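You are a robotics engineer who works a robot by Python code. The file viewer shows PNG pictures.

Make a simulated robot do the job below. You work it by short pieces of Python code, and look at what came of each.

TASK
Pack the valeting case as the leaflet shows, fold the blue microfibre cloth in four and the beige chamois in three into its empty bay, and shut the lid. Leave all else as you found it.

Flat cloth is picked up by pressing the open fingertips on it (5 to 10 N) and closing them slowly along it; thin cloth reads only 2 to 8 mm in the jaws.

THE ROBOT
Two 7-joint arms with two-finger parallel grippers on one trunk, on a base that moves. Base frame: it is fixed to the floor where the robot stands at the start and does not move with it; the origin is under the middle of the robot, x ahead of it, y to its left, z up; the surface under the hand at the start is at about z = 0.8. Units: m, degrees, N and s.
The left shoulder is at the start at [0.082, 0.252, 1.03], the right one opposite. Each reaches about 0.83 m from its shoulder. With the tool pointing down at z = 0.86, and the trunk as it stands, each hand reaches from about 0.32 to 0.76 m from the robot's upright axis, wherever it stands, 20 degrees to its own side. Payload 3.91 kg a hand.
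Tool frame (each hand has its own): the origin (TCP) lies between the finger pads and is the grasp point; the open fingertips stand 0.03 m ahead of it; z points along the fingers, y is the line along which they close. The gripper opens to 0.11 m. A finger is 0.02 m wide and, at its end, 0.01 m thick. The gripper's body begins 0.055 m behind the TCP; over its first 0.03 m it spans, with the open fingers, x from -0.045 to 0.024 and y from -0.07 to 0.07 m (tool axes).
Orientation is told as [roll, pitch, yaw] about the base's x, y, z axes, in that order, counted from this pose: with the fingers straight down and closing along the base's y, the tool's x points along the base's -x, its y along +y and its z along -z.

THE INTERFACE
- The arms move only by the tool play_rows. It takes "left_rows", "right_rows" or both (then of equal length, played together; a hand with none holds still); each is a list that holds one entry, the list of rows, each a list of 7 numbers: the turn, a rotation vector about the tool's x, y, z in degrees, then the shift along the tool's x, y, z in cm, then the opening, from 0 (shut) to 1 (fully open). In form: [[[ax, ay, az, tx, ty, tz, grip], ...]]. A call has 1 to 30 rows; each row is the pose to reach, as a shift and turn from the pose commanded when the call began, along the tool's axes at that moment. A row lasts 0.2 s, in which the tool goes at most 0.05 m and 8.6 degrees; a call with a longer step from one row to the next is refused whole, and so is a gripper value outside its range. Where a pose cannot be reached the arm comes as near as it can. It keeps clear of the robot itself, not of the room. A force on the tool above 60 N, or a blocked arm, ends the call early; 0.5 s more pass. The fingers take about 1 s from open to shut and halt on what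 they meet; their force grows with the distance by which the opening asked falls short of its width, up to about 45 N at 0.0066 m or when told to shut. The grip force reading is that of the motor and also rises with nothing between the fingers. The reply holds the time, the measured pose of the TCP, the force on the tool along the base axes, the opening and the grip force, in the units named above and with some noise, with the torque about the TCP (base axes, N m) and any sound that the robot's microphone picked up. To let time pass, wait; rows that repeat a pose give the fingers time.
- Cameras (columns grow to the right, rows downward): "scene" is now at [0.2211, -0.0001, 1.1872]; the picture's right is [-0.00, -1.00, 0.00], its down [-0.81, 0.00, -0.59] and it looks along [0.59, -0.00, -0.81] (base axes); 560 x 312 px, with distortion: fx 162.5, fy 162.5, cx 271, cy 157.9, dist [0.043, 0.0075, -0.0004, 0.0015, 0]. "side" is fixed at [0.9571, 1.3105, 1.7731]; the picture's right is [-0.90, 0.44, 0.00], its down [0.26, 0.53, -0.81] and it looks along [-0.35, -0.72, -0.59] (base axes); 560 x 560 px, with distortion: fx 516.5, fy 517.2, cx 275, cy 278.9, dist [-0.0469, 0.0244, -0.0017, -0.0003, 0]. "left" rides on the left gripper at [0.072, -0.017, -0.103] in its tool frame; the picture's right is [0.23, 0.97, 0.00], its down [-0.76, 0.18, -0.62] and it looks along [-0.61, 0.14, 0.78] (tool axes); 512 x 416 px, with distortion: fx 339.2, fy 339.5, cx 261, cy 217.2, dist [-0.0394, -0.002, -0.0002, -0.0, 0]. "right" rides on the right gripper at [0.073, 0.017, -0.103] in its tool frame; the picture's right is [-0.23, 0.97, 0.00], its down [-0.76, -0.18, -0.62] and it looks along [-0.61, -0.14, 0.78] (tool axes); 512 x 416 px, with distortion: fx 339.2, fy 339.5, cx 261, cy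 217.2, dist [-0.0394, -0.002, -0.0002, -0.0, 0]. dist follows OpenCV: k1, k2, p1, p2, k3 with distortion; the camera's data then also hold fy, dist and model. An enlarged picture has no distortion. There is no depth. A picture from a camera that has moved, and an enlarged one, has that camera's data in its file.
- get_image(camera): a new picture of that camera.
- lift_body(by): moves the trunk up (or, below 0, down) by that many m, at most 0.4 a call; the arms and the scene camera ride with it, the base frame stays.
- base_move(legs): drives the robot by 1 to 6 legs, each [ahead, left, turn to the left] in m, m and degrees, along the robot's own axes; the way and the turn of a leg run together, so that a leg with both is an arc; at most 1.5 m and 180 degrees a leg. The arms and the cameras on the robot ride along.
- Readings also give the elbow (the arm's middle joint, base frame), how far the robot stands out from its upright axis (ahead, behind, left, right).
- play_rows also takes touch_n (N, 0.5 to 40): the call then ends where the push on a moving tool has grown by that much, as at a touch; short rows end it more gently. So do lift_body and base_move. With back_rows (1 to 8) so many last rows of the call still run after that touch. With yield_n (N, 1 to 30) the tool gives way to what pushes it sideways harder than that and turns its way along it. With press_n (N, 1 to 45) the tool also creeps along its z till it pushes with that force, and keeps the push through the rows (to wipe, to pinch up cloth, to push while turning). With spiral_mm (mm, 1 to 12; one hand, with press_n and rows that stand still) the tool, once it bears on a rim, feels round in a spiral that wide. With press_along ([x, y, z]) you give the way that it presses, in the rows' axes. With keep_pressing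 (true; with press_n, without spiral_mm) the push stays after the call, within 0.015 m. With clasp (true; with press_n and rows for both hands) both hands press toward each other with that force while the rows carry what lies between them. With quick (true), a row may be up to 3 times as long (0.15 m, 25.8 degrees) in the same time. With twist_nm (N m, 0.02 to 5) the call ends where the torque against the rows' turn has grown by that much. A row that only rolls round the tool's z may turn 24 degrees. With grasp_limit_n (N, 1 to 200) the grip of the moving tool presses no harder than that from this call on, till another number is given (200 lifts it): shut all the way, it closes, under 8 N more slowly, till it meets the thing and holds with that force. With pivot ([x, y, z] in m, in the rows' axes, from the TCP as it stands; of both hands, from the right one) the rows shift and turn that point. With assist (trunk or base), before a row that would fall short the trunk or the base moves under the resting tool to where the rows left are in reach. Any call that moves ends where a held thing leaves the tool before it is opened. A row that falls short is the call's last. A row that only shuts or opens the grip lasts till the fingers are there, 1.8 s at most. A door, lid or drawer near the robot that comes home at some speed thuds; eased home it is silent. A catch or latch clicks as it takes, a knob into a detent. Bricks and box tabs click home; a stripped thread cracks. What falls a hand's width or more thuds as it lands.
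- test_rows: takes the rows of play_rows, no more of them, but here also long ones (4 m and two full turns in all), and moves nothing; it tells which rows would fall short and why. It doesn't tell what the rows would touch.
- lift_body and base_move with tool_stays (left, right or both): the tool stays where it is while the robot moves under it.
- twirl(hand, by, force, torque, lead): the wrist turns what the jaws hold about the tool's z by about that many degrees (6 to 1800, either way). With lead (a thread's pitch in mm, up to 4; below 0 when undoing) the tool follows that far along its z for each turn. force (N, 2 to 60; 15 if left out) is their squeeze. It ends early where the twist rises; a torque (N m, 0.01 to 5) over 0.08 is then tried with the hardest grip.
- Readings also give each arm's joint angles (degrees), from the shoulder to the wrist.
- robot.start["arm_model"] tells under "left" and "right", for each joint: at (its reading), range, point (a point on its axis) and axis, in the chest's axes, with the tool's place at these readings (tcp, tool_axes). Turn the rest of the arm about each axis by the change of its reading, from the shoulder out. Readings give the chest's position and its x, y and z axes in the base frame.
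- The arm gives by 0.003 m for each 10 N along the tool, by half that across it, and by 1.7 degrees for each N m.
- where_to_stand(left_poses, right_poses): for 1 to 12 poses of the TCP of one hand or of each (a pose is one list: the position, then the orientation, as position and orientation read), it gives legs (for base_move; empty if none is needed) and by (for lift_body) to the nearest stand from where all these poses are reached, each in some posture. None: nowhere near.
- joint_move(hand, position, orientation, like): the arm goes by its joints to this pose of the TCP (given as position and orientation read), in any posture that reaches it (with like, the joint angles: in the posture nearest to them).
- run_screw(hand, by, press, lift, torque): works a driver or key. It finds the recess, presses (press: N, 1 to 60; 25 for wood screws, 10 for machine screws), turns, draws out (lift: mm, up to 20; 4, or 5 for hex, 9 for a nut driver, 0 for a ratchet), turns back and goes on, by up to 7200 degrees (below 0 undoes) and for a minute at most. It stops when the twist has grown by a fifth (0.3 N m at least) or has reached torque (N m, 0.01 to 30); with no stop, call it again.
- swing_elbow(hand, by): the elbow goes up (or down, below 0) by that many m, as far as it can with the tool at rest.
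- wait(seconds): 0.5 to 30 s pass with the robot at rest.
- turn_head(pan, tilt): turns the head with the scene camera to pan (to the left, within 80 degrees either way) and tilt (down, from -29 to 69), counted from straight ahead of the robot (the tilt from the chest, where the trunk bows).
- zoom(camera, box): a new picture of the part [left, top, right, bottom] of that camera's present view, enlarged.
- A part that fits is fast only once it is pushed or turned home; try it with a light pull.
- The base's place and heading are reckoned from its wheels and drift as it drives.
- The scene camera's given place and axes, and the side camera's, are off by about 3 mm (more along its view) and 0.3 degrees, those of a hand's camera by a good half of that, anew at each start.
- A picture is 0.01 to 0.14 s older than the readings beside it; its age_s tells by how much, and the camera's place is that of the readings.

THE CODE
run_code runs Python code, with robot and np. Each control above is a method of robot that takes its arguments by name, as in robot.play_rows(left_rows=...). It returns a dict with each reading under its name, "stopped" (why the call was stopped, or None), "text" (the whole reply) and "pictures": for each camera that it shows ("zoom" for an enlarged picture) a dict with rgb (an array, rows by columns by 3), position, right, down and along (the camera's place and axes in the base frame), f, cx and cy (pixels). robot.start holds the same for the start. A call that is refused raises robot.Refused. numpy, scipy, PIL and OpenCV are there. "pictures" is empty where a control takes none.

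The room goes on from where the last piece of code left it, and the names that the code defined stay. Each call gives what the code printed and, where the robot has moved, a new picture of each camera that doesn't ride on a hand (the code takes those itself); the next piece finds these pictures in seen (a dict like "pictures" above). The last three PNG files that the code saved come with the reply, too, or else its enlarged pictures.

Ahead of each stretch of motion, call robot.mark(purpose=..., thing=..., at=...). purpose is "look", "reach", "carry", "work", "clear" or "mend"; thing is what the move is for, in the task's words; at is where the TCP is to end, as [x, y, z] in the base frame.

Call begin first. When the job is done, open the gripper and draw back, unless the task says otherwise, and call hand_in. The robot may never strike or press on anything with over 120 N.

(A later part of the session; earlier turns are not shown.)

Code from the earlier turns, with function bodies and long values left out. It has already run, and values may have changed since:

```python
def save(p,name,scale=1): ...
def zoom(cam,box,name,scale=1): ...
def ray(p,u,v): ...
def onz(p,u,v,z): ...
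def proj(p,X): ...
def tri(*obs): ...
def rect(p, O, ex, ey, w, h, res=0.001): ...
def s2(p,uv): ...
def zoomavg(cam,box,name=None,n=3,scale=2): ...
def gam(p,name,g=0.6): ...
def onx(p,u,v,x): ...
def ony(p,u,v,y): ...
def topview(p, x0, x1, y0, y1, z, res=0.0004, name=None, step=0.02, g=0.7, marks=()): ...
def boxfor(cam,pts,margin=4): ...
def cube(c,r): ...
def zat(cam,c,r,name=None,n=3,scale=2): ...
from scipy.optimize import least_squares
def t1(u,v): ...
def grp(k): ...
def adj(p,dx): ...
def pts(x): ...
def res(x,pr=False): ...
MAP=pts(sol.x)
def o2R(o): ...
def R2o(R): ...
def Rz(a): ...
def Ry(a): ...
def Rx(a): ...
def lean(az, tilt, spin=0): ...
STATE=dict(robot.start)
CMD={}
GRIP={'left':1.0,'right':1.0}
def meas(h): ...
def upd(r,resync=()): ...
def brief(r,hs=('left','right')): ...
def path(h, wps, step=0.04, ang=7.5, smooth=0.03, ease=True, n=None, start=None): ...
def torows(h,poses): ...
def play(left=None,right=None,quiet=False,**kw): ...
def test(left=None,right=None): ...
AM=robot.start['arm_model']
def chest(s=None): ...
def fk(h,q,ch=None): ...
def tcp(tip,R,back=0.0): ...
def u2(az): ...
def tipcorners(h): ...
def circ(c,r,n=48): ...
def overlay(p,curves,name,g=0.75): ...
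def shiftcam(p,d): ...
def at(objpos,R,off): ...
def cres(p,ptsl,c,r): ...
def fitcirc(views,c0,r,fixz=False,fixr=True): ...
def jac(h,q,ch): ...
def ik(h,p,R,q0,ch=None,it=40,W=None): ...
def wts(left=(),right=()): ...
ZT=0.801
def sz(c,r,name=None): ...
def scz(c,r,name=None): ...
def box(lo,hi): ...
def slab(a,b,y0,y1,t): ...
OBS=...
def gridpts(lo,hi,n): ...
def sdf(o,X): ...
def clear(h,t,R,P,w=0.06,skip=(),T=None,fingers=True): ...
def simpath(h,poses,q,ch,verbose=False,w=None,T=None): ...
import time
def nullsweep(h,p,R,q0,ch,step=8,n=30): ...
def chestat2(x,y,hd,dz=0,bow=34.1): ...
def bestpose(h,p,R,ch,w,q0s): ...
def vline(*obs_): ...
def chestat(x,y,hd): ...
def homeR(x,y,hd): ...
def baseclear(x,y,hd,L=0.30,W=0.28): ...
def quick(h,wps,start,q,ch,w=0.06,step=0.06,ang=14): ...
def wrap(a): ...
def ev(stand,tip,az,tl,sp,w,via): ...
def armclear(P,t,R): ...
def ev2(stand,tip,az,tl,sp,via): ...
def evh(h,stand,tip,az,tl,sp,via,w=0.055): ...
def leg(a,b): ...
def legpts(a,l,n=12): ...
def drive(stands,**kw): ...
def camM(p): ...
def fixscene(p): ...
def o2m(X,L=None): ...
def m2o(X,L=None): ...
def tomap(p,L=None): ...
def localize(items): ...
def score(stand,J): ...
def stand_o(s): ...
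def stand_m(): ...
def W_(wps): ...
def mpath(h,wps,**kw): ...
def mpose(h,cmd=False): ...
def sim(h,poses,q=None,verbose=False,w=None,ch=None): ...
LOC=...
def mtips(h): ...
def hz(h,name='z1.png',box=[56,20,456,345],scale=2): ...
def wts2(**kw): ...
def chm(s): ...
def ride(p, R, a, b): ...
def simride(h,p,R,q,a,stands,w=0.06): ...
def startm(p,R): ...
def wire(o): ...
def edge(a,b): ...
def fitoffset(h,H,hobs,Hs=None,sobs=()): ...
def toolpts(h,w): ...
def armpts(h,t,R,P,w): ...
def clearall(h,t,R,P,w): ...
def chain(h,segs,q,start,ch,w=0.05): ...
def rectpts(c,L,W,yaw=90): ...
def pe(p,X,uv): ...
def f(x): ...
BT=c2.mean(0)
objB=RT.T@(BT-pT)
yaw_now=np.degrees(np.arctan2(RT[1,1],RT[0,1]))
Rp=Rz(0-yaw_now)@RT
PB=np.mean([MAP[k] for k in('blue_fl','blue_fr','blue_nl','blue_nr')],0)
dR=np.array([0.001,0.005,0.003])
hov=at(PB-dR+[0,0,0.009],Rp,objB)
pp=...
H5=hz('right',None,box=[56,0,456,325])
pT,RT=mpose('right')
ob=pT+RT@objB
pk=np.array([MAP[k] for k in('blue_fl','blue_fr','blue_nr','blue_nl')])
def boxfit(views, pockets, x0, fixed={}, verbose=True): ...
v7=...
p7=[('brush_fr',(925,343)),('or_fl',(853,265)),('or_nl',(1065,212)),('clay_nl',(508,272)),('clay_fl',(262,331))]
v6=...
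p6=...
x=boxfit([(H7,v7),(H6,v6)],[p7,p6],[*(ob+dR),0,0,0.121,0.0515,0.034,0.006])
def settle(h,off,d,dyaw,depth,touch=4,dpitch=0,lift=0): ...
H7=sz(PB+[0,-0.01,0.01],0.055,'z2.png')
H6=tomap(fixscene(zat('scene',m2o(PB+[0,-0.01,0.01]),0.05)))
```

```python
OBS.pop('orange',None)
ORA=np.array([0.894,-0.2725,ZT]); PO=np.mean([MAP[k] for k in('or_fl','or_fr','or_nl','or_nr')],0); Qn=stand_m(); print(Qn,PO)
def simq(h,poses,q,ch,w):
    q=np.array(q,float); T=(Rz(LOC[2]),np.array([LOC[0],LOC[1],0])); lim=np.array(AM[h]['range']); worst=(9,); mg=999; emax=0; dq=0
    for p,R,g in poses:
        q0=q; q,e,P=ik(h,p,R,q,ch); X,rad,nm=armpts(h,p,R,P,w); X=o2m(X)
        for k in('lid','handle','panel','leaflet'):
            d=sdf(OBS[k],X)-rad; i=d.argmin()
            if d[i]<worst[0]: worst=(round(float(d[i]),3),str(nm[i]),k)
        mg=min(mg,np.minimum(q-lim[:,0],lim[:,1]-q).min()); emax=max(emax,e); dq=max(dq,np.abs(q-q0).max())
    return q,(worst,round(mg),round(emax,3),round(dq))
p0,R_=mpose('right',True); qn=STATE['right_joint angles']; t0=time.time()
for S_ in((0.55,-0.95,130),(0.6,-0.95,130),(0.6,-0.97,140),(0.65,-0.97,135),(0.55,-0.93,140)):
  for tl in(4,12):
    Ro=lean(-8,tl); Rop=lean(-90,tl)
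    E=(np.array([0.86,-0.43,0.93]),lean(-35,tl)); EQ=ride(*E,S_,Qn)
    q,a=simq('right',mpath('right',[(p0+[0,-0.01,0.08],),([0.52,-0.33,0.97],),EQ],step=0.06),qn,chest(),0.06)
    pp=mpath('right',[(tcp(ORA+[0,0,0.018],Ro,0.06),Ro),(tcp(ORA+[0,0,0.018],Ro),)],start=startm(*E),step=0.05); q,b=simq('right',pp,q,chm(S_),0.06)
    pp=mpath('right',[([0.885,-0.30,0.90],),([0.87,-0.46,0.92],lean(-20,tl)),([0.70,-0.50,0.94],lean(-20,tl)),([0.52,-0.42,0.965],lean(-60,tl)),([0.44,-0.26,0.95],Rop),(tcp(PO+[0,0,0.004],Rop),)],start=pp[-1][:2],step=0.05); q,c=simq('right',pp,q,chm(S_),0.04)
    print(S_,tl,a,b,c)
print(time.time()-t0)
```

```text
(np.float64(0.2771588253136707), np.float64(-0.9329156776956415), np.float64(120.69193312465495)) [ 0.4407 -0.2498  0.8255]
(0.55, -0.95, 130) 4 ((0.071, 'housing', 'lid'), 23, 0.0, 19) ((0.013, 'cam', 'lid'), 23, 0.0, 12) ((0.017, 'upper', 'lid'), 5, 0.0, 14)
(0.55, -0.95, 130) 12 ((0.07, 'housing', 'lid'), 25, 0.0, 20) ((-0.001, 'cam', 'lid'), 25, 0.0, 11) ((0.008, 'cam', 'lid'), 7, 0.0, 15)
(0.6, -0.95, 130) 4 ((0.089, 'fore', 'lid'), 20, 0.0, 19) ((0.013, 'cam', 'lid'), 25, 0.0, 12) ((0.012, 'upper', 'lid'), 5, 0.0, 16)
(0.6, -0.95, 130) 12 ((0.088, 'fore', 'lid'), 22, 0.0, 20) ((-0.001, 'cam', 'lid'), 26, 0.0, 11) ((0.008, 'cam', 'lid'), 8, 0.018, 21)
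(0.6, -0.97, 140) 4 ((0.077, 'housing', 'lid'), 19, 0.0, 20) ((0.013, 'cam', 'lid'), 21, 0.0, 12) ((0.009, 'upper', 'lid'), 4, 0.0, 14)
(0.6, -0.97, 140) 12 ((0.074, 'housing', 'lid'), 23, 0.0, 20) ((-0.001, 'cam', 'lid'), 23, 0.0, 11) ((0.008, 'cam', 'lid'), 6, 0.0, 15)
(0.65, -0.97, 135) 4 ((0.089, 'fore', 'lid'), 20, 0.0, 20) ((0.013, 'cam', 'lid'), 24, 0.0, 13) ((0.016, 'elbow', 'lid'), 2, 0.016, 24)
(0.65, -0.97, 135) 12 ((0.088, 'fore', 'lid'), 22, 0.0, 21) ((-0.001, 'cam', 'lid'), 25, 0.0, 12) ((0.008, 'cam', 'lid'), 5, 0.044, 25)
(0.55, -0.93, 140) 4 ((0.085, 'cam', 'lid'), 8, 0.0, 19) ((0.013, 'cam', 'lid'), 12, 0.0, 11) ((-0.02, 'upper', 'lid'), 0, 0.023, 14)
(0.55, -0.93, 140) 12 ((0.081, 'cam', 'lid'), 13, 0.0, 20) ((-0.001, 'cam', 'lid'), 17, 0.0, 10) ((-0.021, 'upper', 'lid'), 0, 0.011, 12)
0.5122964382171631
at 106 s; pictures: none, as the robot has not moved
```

```python
def ridec(p,R,q,a,stands,w=0.06):
    worst=(9,); a0=a
    for b in stands:
        for s in legpts(a,leg(a,b),8):
            pp_,RR=ride(p,R,a0,s); P=fk('right',q,chestat(*s))[2]; c=clear('right',pp_,RR,P,w)
            if c[0]<worst[0]: worst=c
        a=b
    return worst
for S_,Q3 in(((0.53,-0.95,130),(0.36,-0.95,126)),((0.58,-0.95,130),(0.38,-0.95,128))):
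  for tl in(-4,0):
    Ro=lean(-8,tl); Rop=lean(-90,tl)
    E=(np.array([0.87,-0.46,0.92]),lean(-30,tl)); EQ=ride(*E,S_,Qn)
    q,a=simq('right',mpath('right',[(p0+[0,-0.01,0.08],),([0.52,-0.33,0.97],),([0.56,-0.47,0.96],lean(-55,0)),EQ],step=0.05),qn,chest(),0.06)
    rc=ridec(*EQ,q,Qn,[S_])
    pp=mpath('right',[([0.895,-0.36,0.91],Ro),(tcp(ORA+[0,0,0.018],Ro,0.05),Ro),(tcp(ORA+[0,0,0.018],Ro),)],start=startm(*E),step=0.05); q,b=simq('right',pp,q,chm(S_),0.06)
    pp=mpath('right',[([0.895,-0.30,0.89],),E],start=pp[-1][:2],step=0.05); q,c=simq('right',pp,q,chm(S_),0.04)
    rc2=ridec(*E,q,S_,[Q3]); E3_=ride(*E,S_,Q3)
    pp=mpath('right',[([0.56,-0.44,0.965],lean(-60,tl)),([0.44,-0.26,0.95],Rop),(tcp(PO+[0,0,0.004],Rop),)],start=startm(*E3_),step=0.05); q,d=simq('right',pp,q,chm(Q3),0.04)
    print(S_,tl,np.round(EQ[0],2),a,rc,b,c,rc2,d,sep='\n   ')
```

```text
(0.53, -0.95, 130)
   -4
   [ 0.69 -0.5   0.92]
   ((0.087, 'fore', 'lid'), 12, 0.0, 16)
   (0.047, 'cam', 'lid')
   ((0.013, 'fore', 'panel'), 16, 0.0, 12)
   ((0.021, 'fore', 'panel'), 16, 0.0, 11)
   (0.042, 'cam', 'lid')
   ((0.074, 'housing', 'lid'), 13, 0.0, 17)
(0.53, -0.95, 130)
   0
   [ 0.69 -0.5   0.92]
   ((0.087, 'fore', 'lid'), 12, 0.0, 16)
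   (0.041, 'cam', 'lid')
   ((0.02, 'fore', 'panel'), 18, 0.0, 12)
   ((0.027, 'fore', 'panel'), 18, 0.0, 11)
   (0.037, 'cam', 'lid')
   ((0.072, 'housing', 'lid'), 15, 0.0, 16)
(0.58, -0.95, 130)
   -4
   [ 0.64 -0.5   0.92]
   ((0.087, 'fore', 'lid'), 12, 0.0, 17)
   (0.043, 'cam', 'lid')
   ((0.008, 'fore', 'panel'), 19, 0.0, 12)
   ((0.018, 'fore', 'panel'), 16, 0.0, 11)
   (0.036, 'cam', 'lid')
   ((0.073, 'housing', 'lid'), 12, 0.0, 14)
(0.58, -0.95, 130)
   0
   [ 0.64 -0.5   0.92]
   ((0.087, 'fore', 'lid'), 12, 0.0, 17)
   (0.038, 'cam', 'lid')
   ((0.014, 'fore', 'panel'), 20, 0.0, 11)
   ((0.023, 'fore', 'panel'), 16, 0.0, 10)
   (0.032, 'cam', 'lid')
   ((0.072, 'housing', 'lid'), 13, 0.0, 14)
at 106 s; pictures: none, as the robot has not moved
```

```python
S_=(0.53,-0.95,130); Q3=(0.36,-0.95,126); tl=1
Ro=lean(-8,tl); E=(np.array([0.87,-0.47,0.92]),lean(-30,tl)); EQ=ride(*E,S_,Qn)
GRIP['right']=0.56
pp=mpath('right',[(p0+[0,-0.012,0.075],),([0.52,-0.32,0.97],),([0.56,-0.48,0.96],lean(-55,0)),EQ])
q=sim('right',pp); test(right=pp)
robot.mark(purpose='clear',thing='blue car polish bottle',at=list(pp[-1][0]))
r=play(right=[(CMD['right'][0],CMD['right'][1],0.56)]+pp)
print(ridec(*mpose('right'),STATE['right_joint angles'],Qn,[S_]))
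H7=sz(PB+[0,-0.05,0.01],0.11,'z2.png')
```

```text
sim 16 rows: clear ((0.06, 'finger', 'wall_r'), 7) joint margin (11, 4, 11) err 0.0001 max dq 14 end q [ 114.  130. -111.  126. -103.   79.  -22.]
16 rows: every row is in reach
t 109.6 stopped: None
right [ 0.6885 -0.518   0.9192] [  0.   -1.1 -39.4] F [0.4, 0.1, 0.2] T [-0.01, 0.06, 0.0] w 0.0613 gf 0.0 
    elbow [0.801, -0.7912, 1.187] [111.2, 129.2, -110.1, 125.3, -102.5, 77.4, -22.2]
  | right joints allow a turn about the tool's z of: [210.0, -150.0] / stops so far: 1
(0.049, 'cam', 'lid')
at 110 s; pictures: scene, side, z2.png
```

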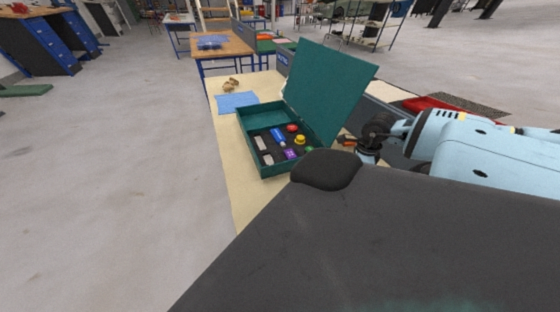

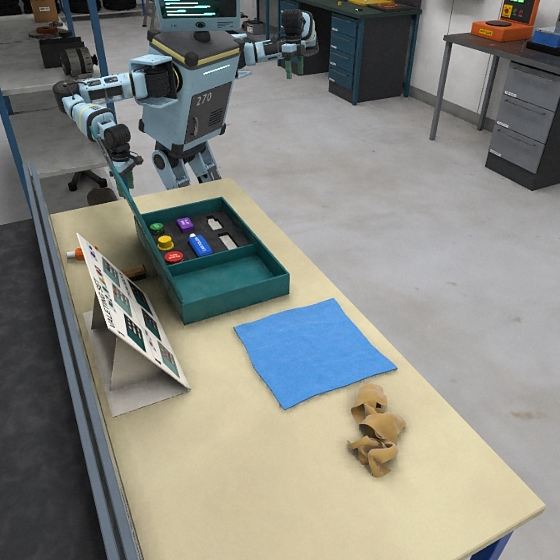

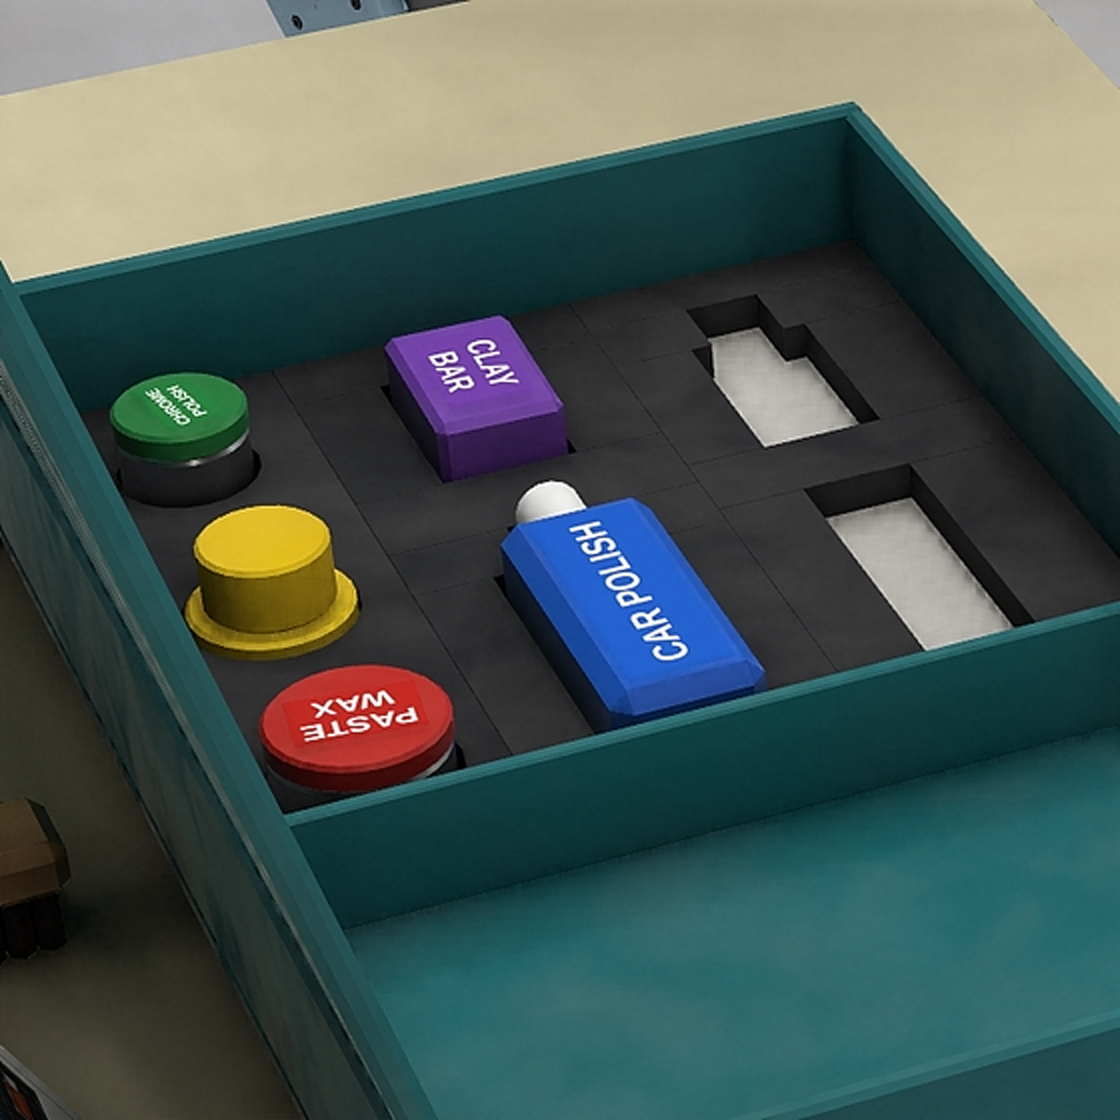

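```python
robot.mark(purpose='reach',thing='orange tar remover bottle',at=list(m2o(tcp(ORA+[0,0,0.018],Ro))))
r=drive([stand_o(S_)]); print(stand_m(),mpose('right')[0])
H2=sz([0.86,-0.40,0.9],0.11); overlay(H2,[mtips('right')[:2],mtips('right')[2:]],'z2.png')
H1=hz('right','z1.png',box=[0,0,512,416])
pp=mpath('right',[([0.895,-0.37,0.91],Ro,0.56),(tcp(ORA-dR+[0,0,0.018],Ro,0.045),Ro)],step=0.03)
q=sim('right',pp,verbose=True); test(right=pp)
```

```text
[[-0.16, -0.197, 9.308]] -> [0.5225, -0.9549, 130.0] None t 112.1
(np.float64(0.5278579853676024), np.float64(-0.9517385666411013), np.float64(130.29193312465495)) [ 0.8675 -0.4682  0.9195]
0 [ 0.872 -0.452  0.918] (0.047, 'cam', 'lid') 0.0 [ 111.  127. -110.  122. -102.   77.  -27.] [ 1.02 -0.71  1.19]
1 [ 0.88  -0.425  0.915] (0.041, 'cam', 'lid') 0.0 [ 112.  123. -110.  116. -100.   76.  -35.] [ 1.02 -0.68  1.19]
2 [ 0.887 -0.399  0.913] (0.038, 'darkbox', 'panel') 0.0 [ 113.  120. -110.  110.  -99.   76.  -43.] [ 1.02 -0.66  1.19]
3 [ 0.892 -0.372  0.909] (0.033, 'darkbox', 'panel') 0.0 [ 113.  116. -111.  104.  -97.   75.  -50.] [ 1.01 -0.64  1.19]
4 [ 0.894 -0.344  0.905] (0.032, 'darkbox', 'panel') 0.0 [ 114.  111. -113.   97.  -95.   74.  -54.] [ 1.   -0.62  1.19]
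5 [ 0.893 -0.317  0.899] (0.033, 'darkbox', 'panel') 0.0 [ 115.  107. -115.   91.  -93.   72.  -57.] [ 0.99 -0.59  1.19]
6 [ 0.892 -0.29   0.894] (0.034, 'darkbox', 'panel') 0.0 [ 116.  101. -117.   83.  -90.   70.  -59.] [ 0.97 -0.57  1.19]
7 [ 0.892 -0.277  0.891] (0.034, 'darkbox', 'panel') 0.0 [ 116.   99. -118.   80.  -88.   70.  -61.] [ 0.96 -0.56  1.19]
sim 8 rows: clear ((0.032, 'darkbox', 'panel'), 4) joint margin (20, 2, 0) err 0.0 max dq 9 end q [ 116.   99. -118.   80.  -88.   70.  -61.]
8 rows: every row is in reach
at 112 s; pictures: scene, side, z2.png, z1.png
```

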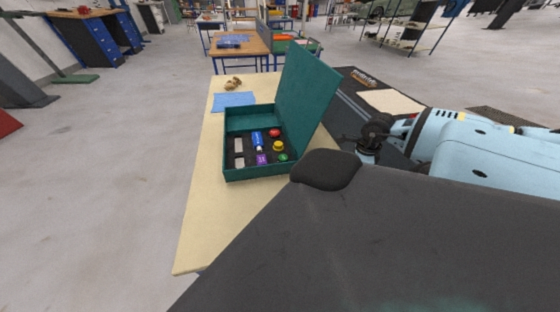

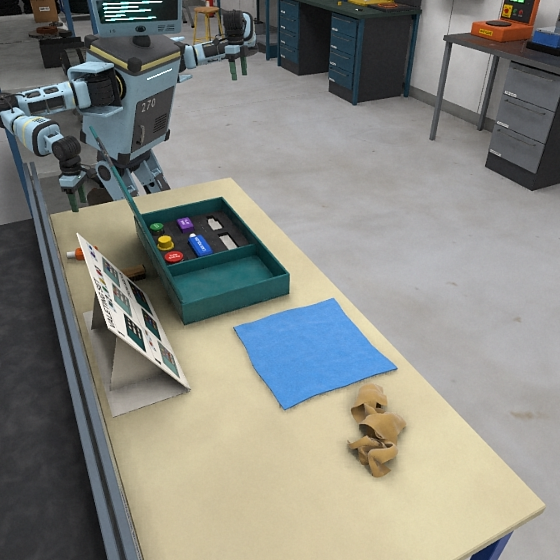

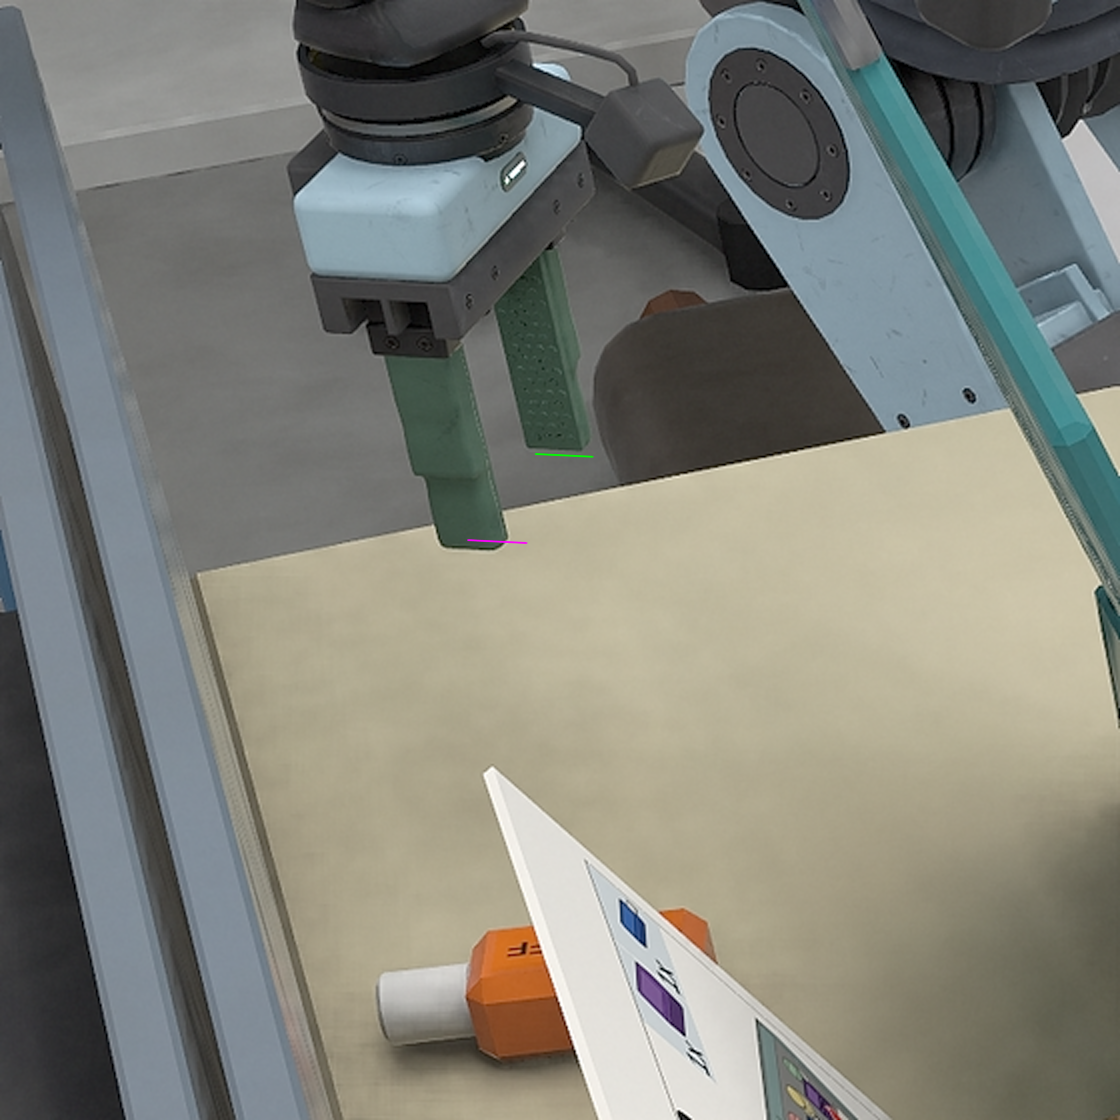

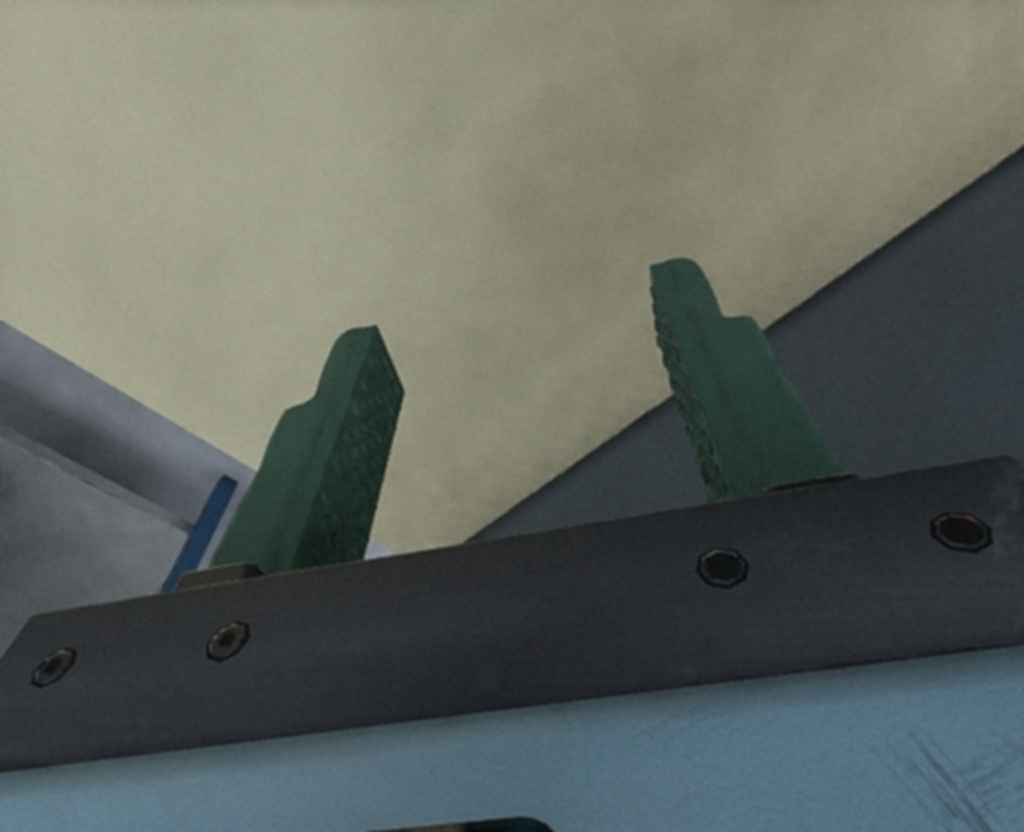

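```python
dR=np.array([0.005,0.003,0.003])
pp=mpath('right',[([0.888,-0.37,0.91],Ro,0.56),(tcp(ORA-dR+[0,0,0.018],Ro,0.045),Ro)],step=0.03)
r=play(right=pp)
H1=hz('right','z1.png',box=[56,0,456,325])
H2=sz([0.9,-0.27,0.85],0.06); overlay(H2,[mtips('right')[:2]+dR,mtips('right')[2:]+dR],'z2.png')
```

```text
t 114.0 stopped: None
right [ 0.8868 -0.2796  0.8906] [ 0.  -1.2 -8.4] F [0.1, 0.5, -0.3] T [-0.07, 0.01, -0.01] w 0.0613 gf 0.1 
    elbow [0.9578, -0.557, 1.1922] [111.5, 98.0, -114.8, 79.6, -87.4, 68.9, -60.2]
  | right joints allow a turn about the tool's z of: [230.0, -110.0] / stops so far: 1
at 114 s; pictures: scene, side, z1.png, z2.png
```

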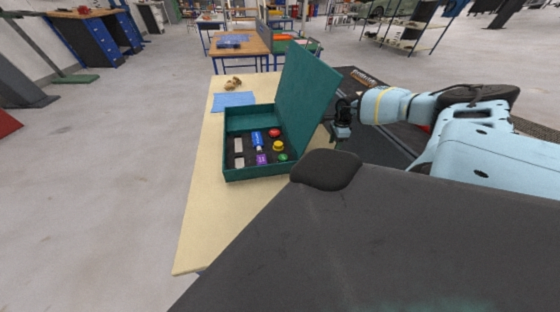

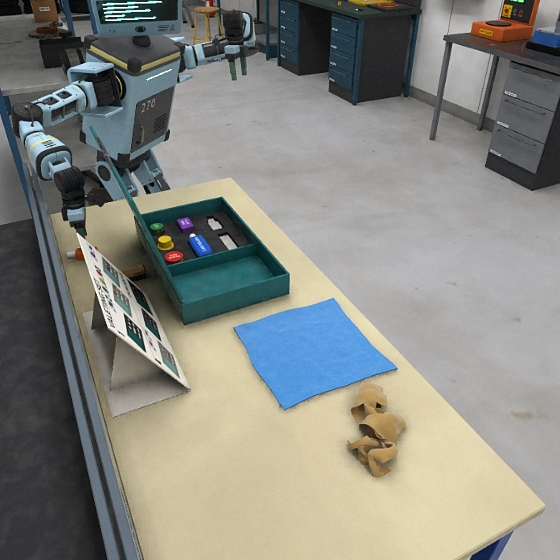

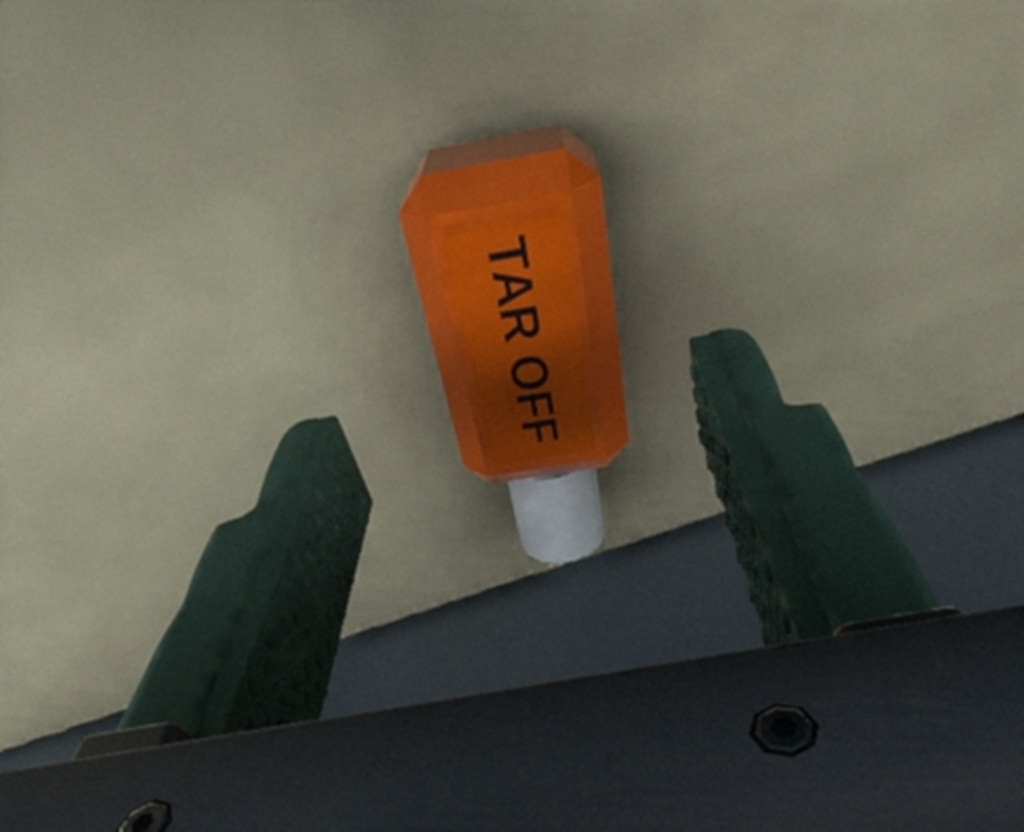

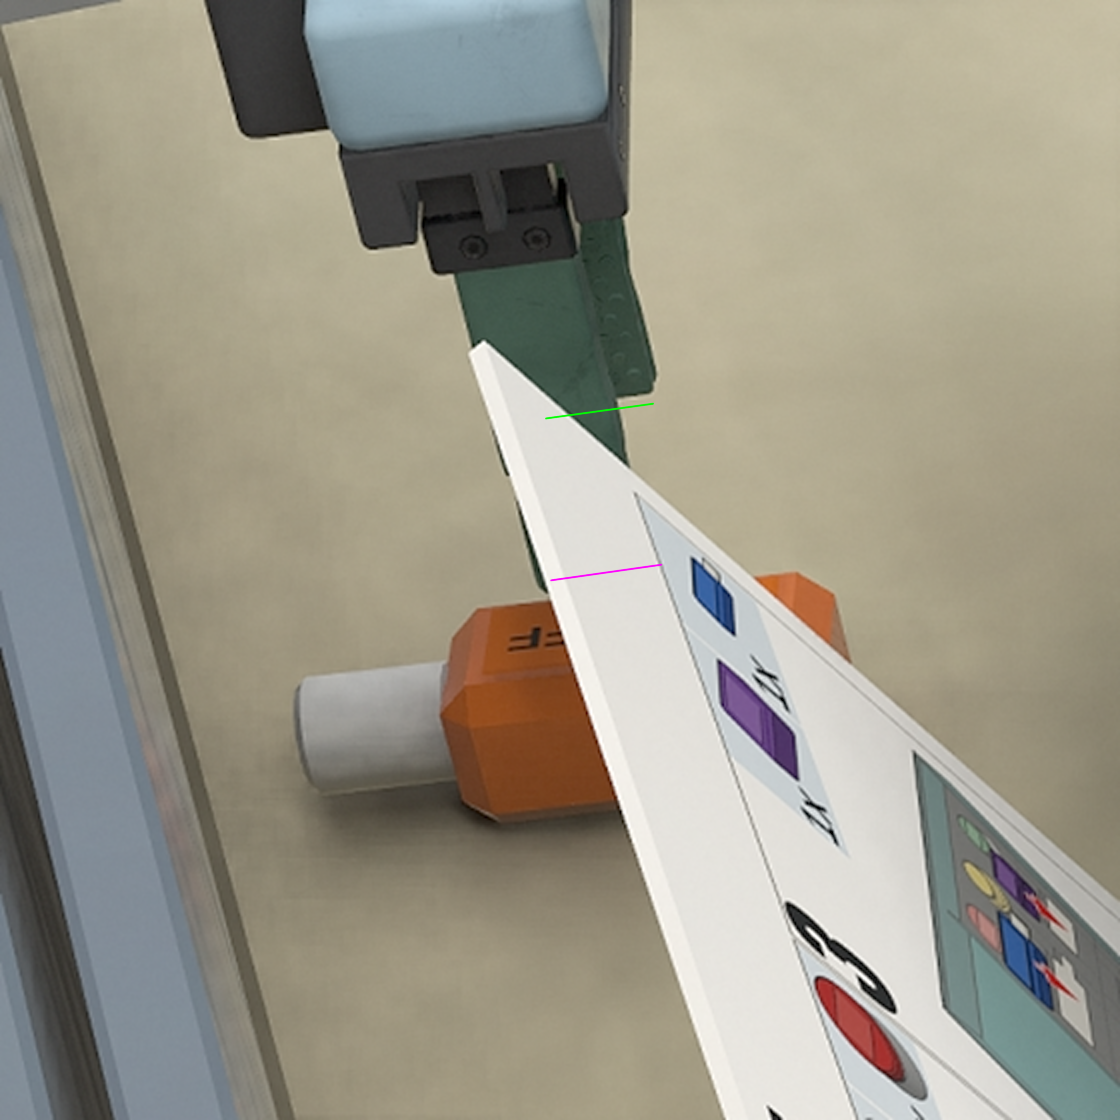

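```python
hc=[(399,214),(600,176),(628,441),(463,465)]
for z in(0.818,0.822,0.826):
    c2=np.array([onz(H1,u,v,z) for u,v in hc]); e=(c2[2]-c2[1]+c2[3]-c2[0])/2; e2=(c2[1]-c2[0]+c2[2]-c2[3])/2
    print(z,c2.mean(0),np.degrees(np.arctan2(e[1],e[0])),np.linalg.norm(e),np.linalg.norm(e2))
b0=onz(H2,499,821,ZT+0.0005); print('bottom',b0)
y_side=b0[1]+0.005
for uv in((491,812),(474,725),(470,675)): print(ony(H2,*uv,y_side),ony(H2,*uv,b0[1]))
print(tri((shiftcam(H1,[0.005,0.003,0.005]),628,441),(H2,474,725)))
```

```text
0.818 [ 0.8914 -0.2749  0.818 ] -11.80098942408941 0.060916862300125 0.040574780699232586
0.822 [ 0.8897 -0.2742  0.822 ] -11.800989424089385 0.059512916384324 0.039639657065212316
0.826 [ 0.888  -0.2735  0.826 ] -11.800989424089385 0.058108970468523015 0.03870453343119199
bottom [ 0.9283 -0.2644  0.8015]
[ 0.9294 -0.2594  0.807 ] [ 0.9293 -0.2644  0.8039]
[ 0.9282 -0.2594  0.8267] [ 0.9281 -0.2644  0.8237]
[ 0.9265 -0.2594  0.8377] [ 0.9264 -0.2644  0.8347]
(array([ 0.928 , -0.2579,  0.8274]), [0.0003, 0.0003])
at 114 s; pictures: none, as the robot has not moved
```

```python
c2=np.array([onz(H1,u,v,0.822) for u,v in hc]); OT=c2.mean(0); OT[2]=0.796
Ro=lean(-11.8,1); tipg=OT+[0,0,0.017]+0.001*u2(-11.8)
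pp=mpath('right',[(tcp(tipg,Ro),Ro,0.5)],step=0.015)
q=sim('right',pp)
robot.mark(purpose='reach',thing='orange tar remover bottle',at=list(m2o(tcp(tipg,Ro))))
r=play(right=pp+[(pp[-1][0],pp[-1][1],0.0)],grasp_limit_n=22)
H3=hz('right',None,box=[56,0,456,325]); overlay(H3,[c2],'z1.png')
```

```text
sim 5 rows: clear ((0.021, 'fore', 'panel'), 4) joint margin (25, 3, 4) err 0.0001 max dq 3 end q [ 108.   93. -122.   75.  -81.   59.  -59.]
t 116.5 stopped: None
right [ 0.8893 -0.2787  0.8427] [  0.   -1.1 -12. ] F [0.0, 0.2, 0.4] T [0.0, -0.02, 0.01] w 0.0385 gf 20.5 
    elbow [0.9421, -0.538, 1.19] [106.3, 93.2, -120.8, 74.5, -81.0, 58.7, -58.9]
  | right joints allow a turn about the tool's z of: [230.0, -110.0] / stops so far: 1
at 117 s; pictures: scene, side, z1.png
```

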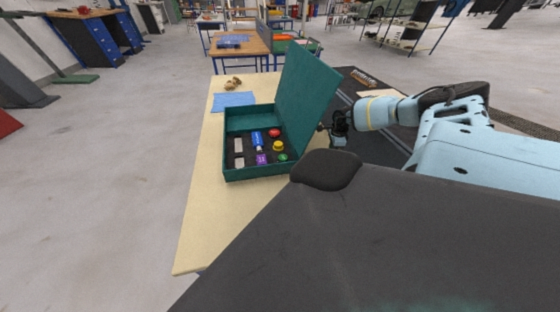

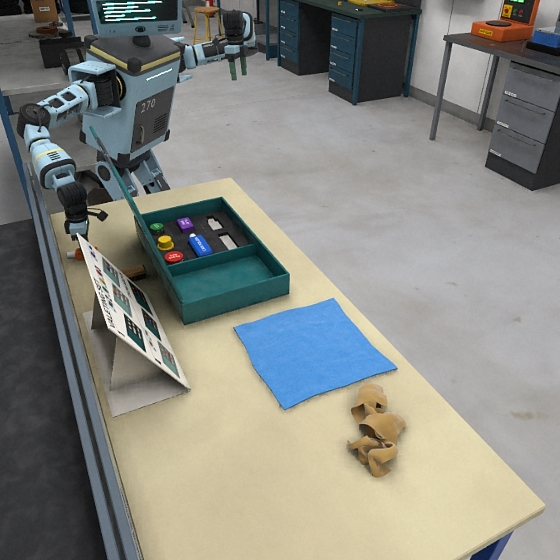

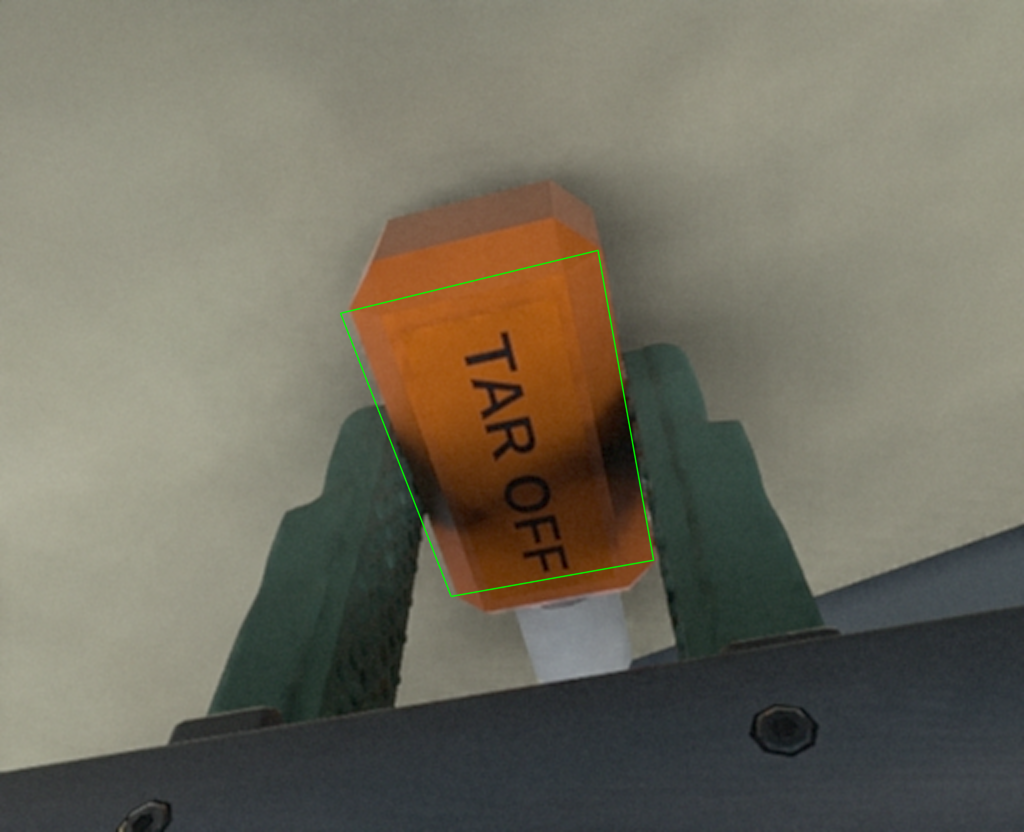

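```python
pT,RT=mpose('right'); objO=RT.T@(OT-pT); objO[1]=0; Sn=stand_m()
yaw_now=np.degrees(np.arctan2(RT[1,1],RT[0,1]))-90; Rp=Rz(-90+0.9-yaw_now)@RT; print(yaw_now,R2o(Rp))
E=(np.array([0.865,-0.47,0.93]),Rz(-18)@RT)
pp=mpath('right',[(pT+[-0.003,-0.015,0.045],),([0.88,-0.38,0.915],),E],step=0.035); q=sim('right',pp,w=0.04); print(ridec(*E,q,Sn,[Q3]))
robot.mark(purpose='carry',thing='orange tar remover bottle',at=list(m2o(at(PO-[0,0,0.014],Rp,objO))))
r=play(right=pp)
assert not r['stopped']
r=drive([stand_o(Q3)]); print(stand_m(),mpose('right')[0]); assert not r['stopped']
dR=np.array([0.003,0.005,0.002])
hov=at(PO-dR+[0,0,0.009],Rp,objO)
pp=mpath('right',[([0.56,-0.44,0.965],Rz(-50)@RT),([0.45,-0.29,0.962],Rp),(hov+[0,0,0.05],),(hov,)])
q=sim('right',pp,w=0.04); rr=test(right=pp); assert 'every row' in rr['text']
r=play(right=pp)
H5=hz('right',None,box=[56,0,456,325]); pT,RT=mpose('right'); ob=pT+RT@objO; print(ob)
pk=np.array([MAP[k] for k in('or_fl','or_fr','or_nr','or_nl')])
overlay(H5,[pk-dR],'z1.png')
H7=sz(PO+[0,-0.01,0.01],0.04); gam(H7,'z2.png',0.7)
H6=tomap(fixscene(zat('scene',m2o(PO+[0,-0.01,0.01]),0.03))); gam(H6,'z3.png',0.7)
```

```text
-11.708066875345054 [  0.   -1.1 -89.1]
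sim 8 rows: clear ((0.027, 'cam', 'lid'), 3) joint margin (17, 4, 7) err 0.0 max dq 9 end q [ 107.  129. -106.  127. -100.   76.  -21.]
(0.045, 'cam', 'lid')
t 118.5 stopped: None
right [ 0.8634 -0.4754  0.9296] [  0.1  -1.1 -30.1] F [0.0, 0.3, -1.1] T [-0.05, 0.01, -0.01] w 0.0384 gf 20.2 
    elbow [1.0232, -0.7249, 1.1949] [109.3, 129.4, -107.4, 126.7, -101.1, 77.8, -21.2]
  | right joints allow a turn about the tool's z of: [200.0, -150.0] / stops so far: 1
[[0.105, 0.131, -4.392]] -> [0.3571, -0.9479, 125.9] None t 120.7
(np.float64(0.36242446613277685), np.float64(-0.9455813989821364), np.float64(126.19193312465495)) [ 0.7285 -0.4933  0.93  ]
sim 13 rows: clear ((0.019, 'finger', 'wall_near'), 12) joint margin (14, 4, 2) err 0.0 max dq 13 end q [ 105.   60. -109.   77.  -86.   68.   51.]
13 rows: every row is in reach
t 123.8 stopped: None
right [ 0.4356 -0.2594  0.879 ] [ -0.1  -1.  -89.5] F [0.0, 0.3, -0.9] T [-0.04, 0.0, -0.02] w 0.0384 gf 19.9 
    elbow [0.6451, -0.4529, 1.1799] [103.0, 60.2, -106.6, 76.9, -86.9, 69.1, 51.8]
  | right joints allow a turn about the tool's z of: [120.0, -220.0] / stops so far: 1
[ 0.4373 -0.2552  0.8323]
at 124 s; pictures: scene, side, z1.png, z2.png, z3.png
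```

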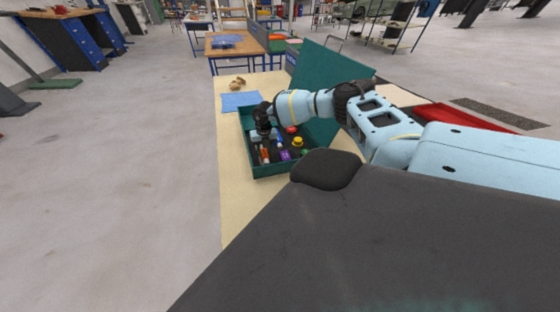

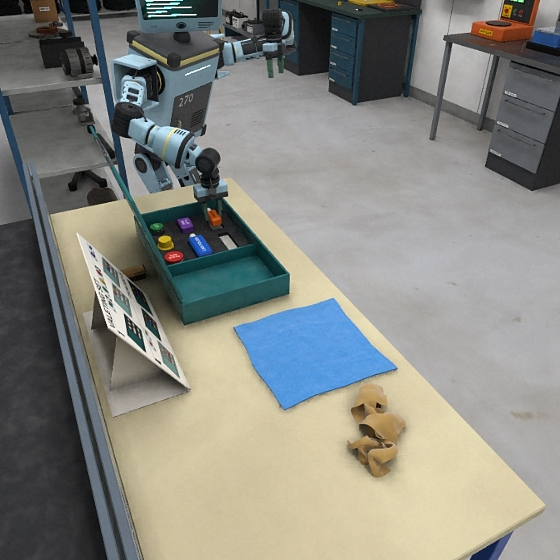

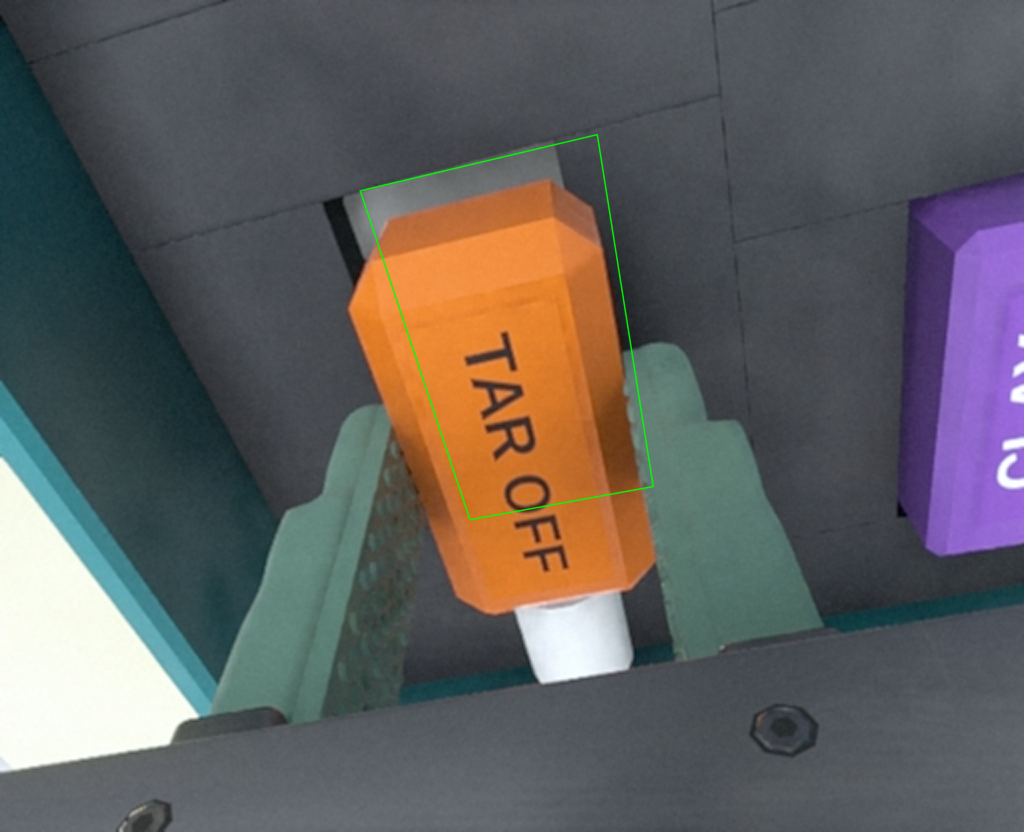

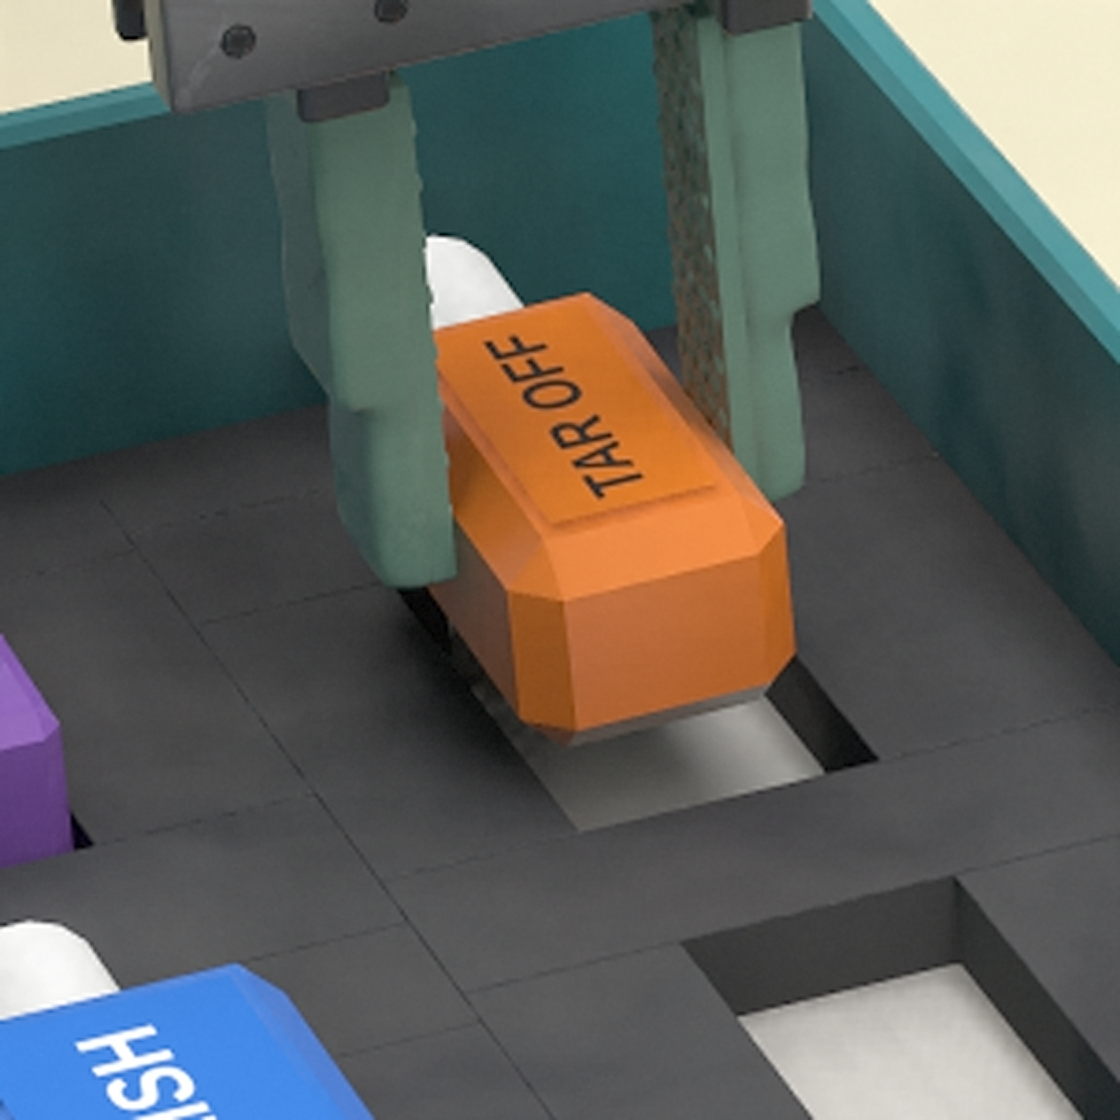

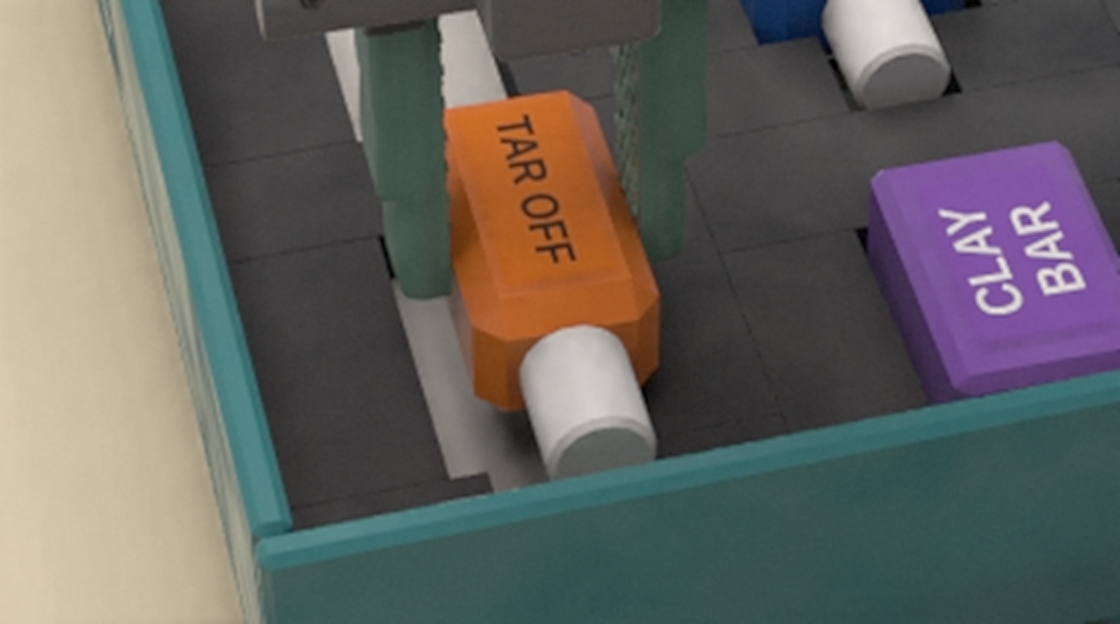

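```python
v7=[('uvT',(586,293)),('xYt',(564,600)),('uYt',(757,555)),('Xyt',(507,591)),('Uyt',(782,522)),('Uyb',(795,654)),('Xyb',(520,720)),('xYb',(574,731)),('uYb',(765,686)),('xyT',(548,534)),('uyT',(733,490))]
p7=[('or_fl',(580,831)),('or_nl',(878,758)),('brush_fr',(681,942)),('brush_nr',(957,878)),('or_fr',(397,592))]
v6=[('Uvt',(472,324)),('uVt',(505,344)),('Uvb',(473,397)),('uVb',(503,411)),('Xvt',(659,296)),('xyT',(567,91))]
p6=[('or_nl',(378,238)),('or_nr',(452,479)),('clay_nl',(855,230))]
v5=[('uYb',(389,220)),('xYb',(550,181)),('Xyt',(600,248)),('Uyt',(349,313)),('Xvt',(654,560))]
p5=[('or_nl',(322,203)),('or_fl',(556,146)),('clay_nr',(897,517))]
x=boxfit([(H7,v7),(H6,v6),(H5,v5)],[p7,p6,p5],[*(ob+[0.01,0.005,0]),0,0,0.071,0.0396,0.032,0.0055]); print('pocket',PO,'move',PO-x[:3])
```

```text
c [ 0.4472 -0.2502  0.8341] yaw,pitch [ 0.0406 -0.439 ] LWHb [0.0717 0.0394 0.0326 0.0061] cams [-0.      0.      0.0003  0.0142  0.0001  0.0012  0.0105  0.0052  0.003 ]
[-0.6, 0.6, 0.3, -0.2, 0.1, -0.2, -0.0, -0.5, 0.3, 0.1, -0.2, 0.0, -0.3, -0.1, 0.4, -0.1, 0.3, -0.1, -0.1, 0.4, 0.7, 0.3, 0.3, 0.1, 0.0, 0.4, -0.2, 0.2, -0.4, -0.2, -1.2, -1.2, -0.7, 0.5, -0.1, -0.4, 0.0, -0.1, 1.1, 0.2, -0.2, -0.3, -0.1, 0.1, 0.7, -0.3, -1.3, -0.4, 0.7, 1.4, 0.4, -0.2, 0.3, 0.0, 0.7, 0.9, -0.0, -0.4, 0.1, 0.2, -0.1, -0.7, -0.4, -0.3, -3.0, 0.8, -0.0, 0.0, 0.0, 1.4, 0.0, 0.1, 1.0, 0.5, 0.3, -0.0]
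pocket [ 0.4407 -0.2498  0.8255] move [-0.0064  0.0004 -0.0085]
at 124 s; pictures: none, as the robot has not moved
```

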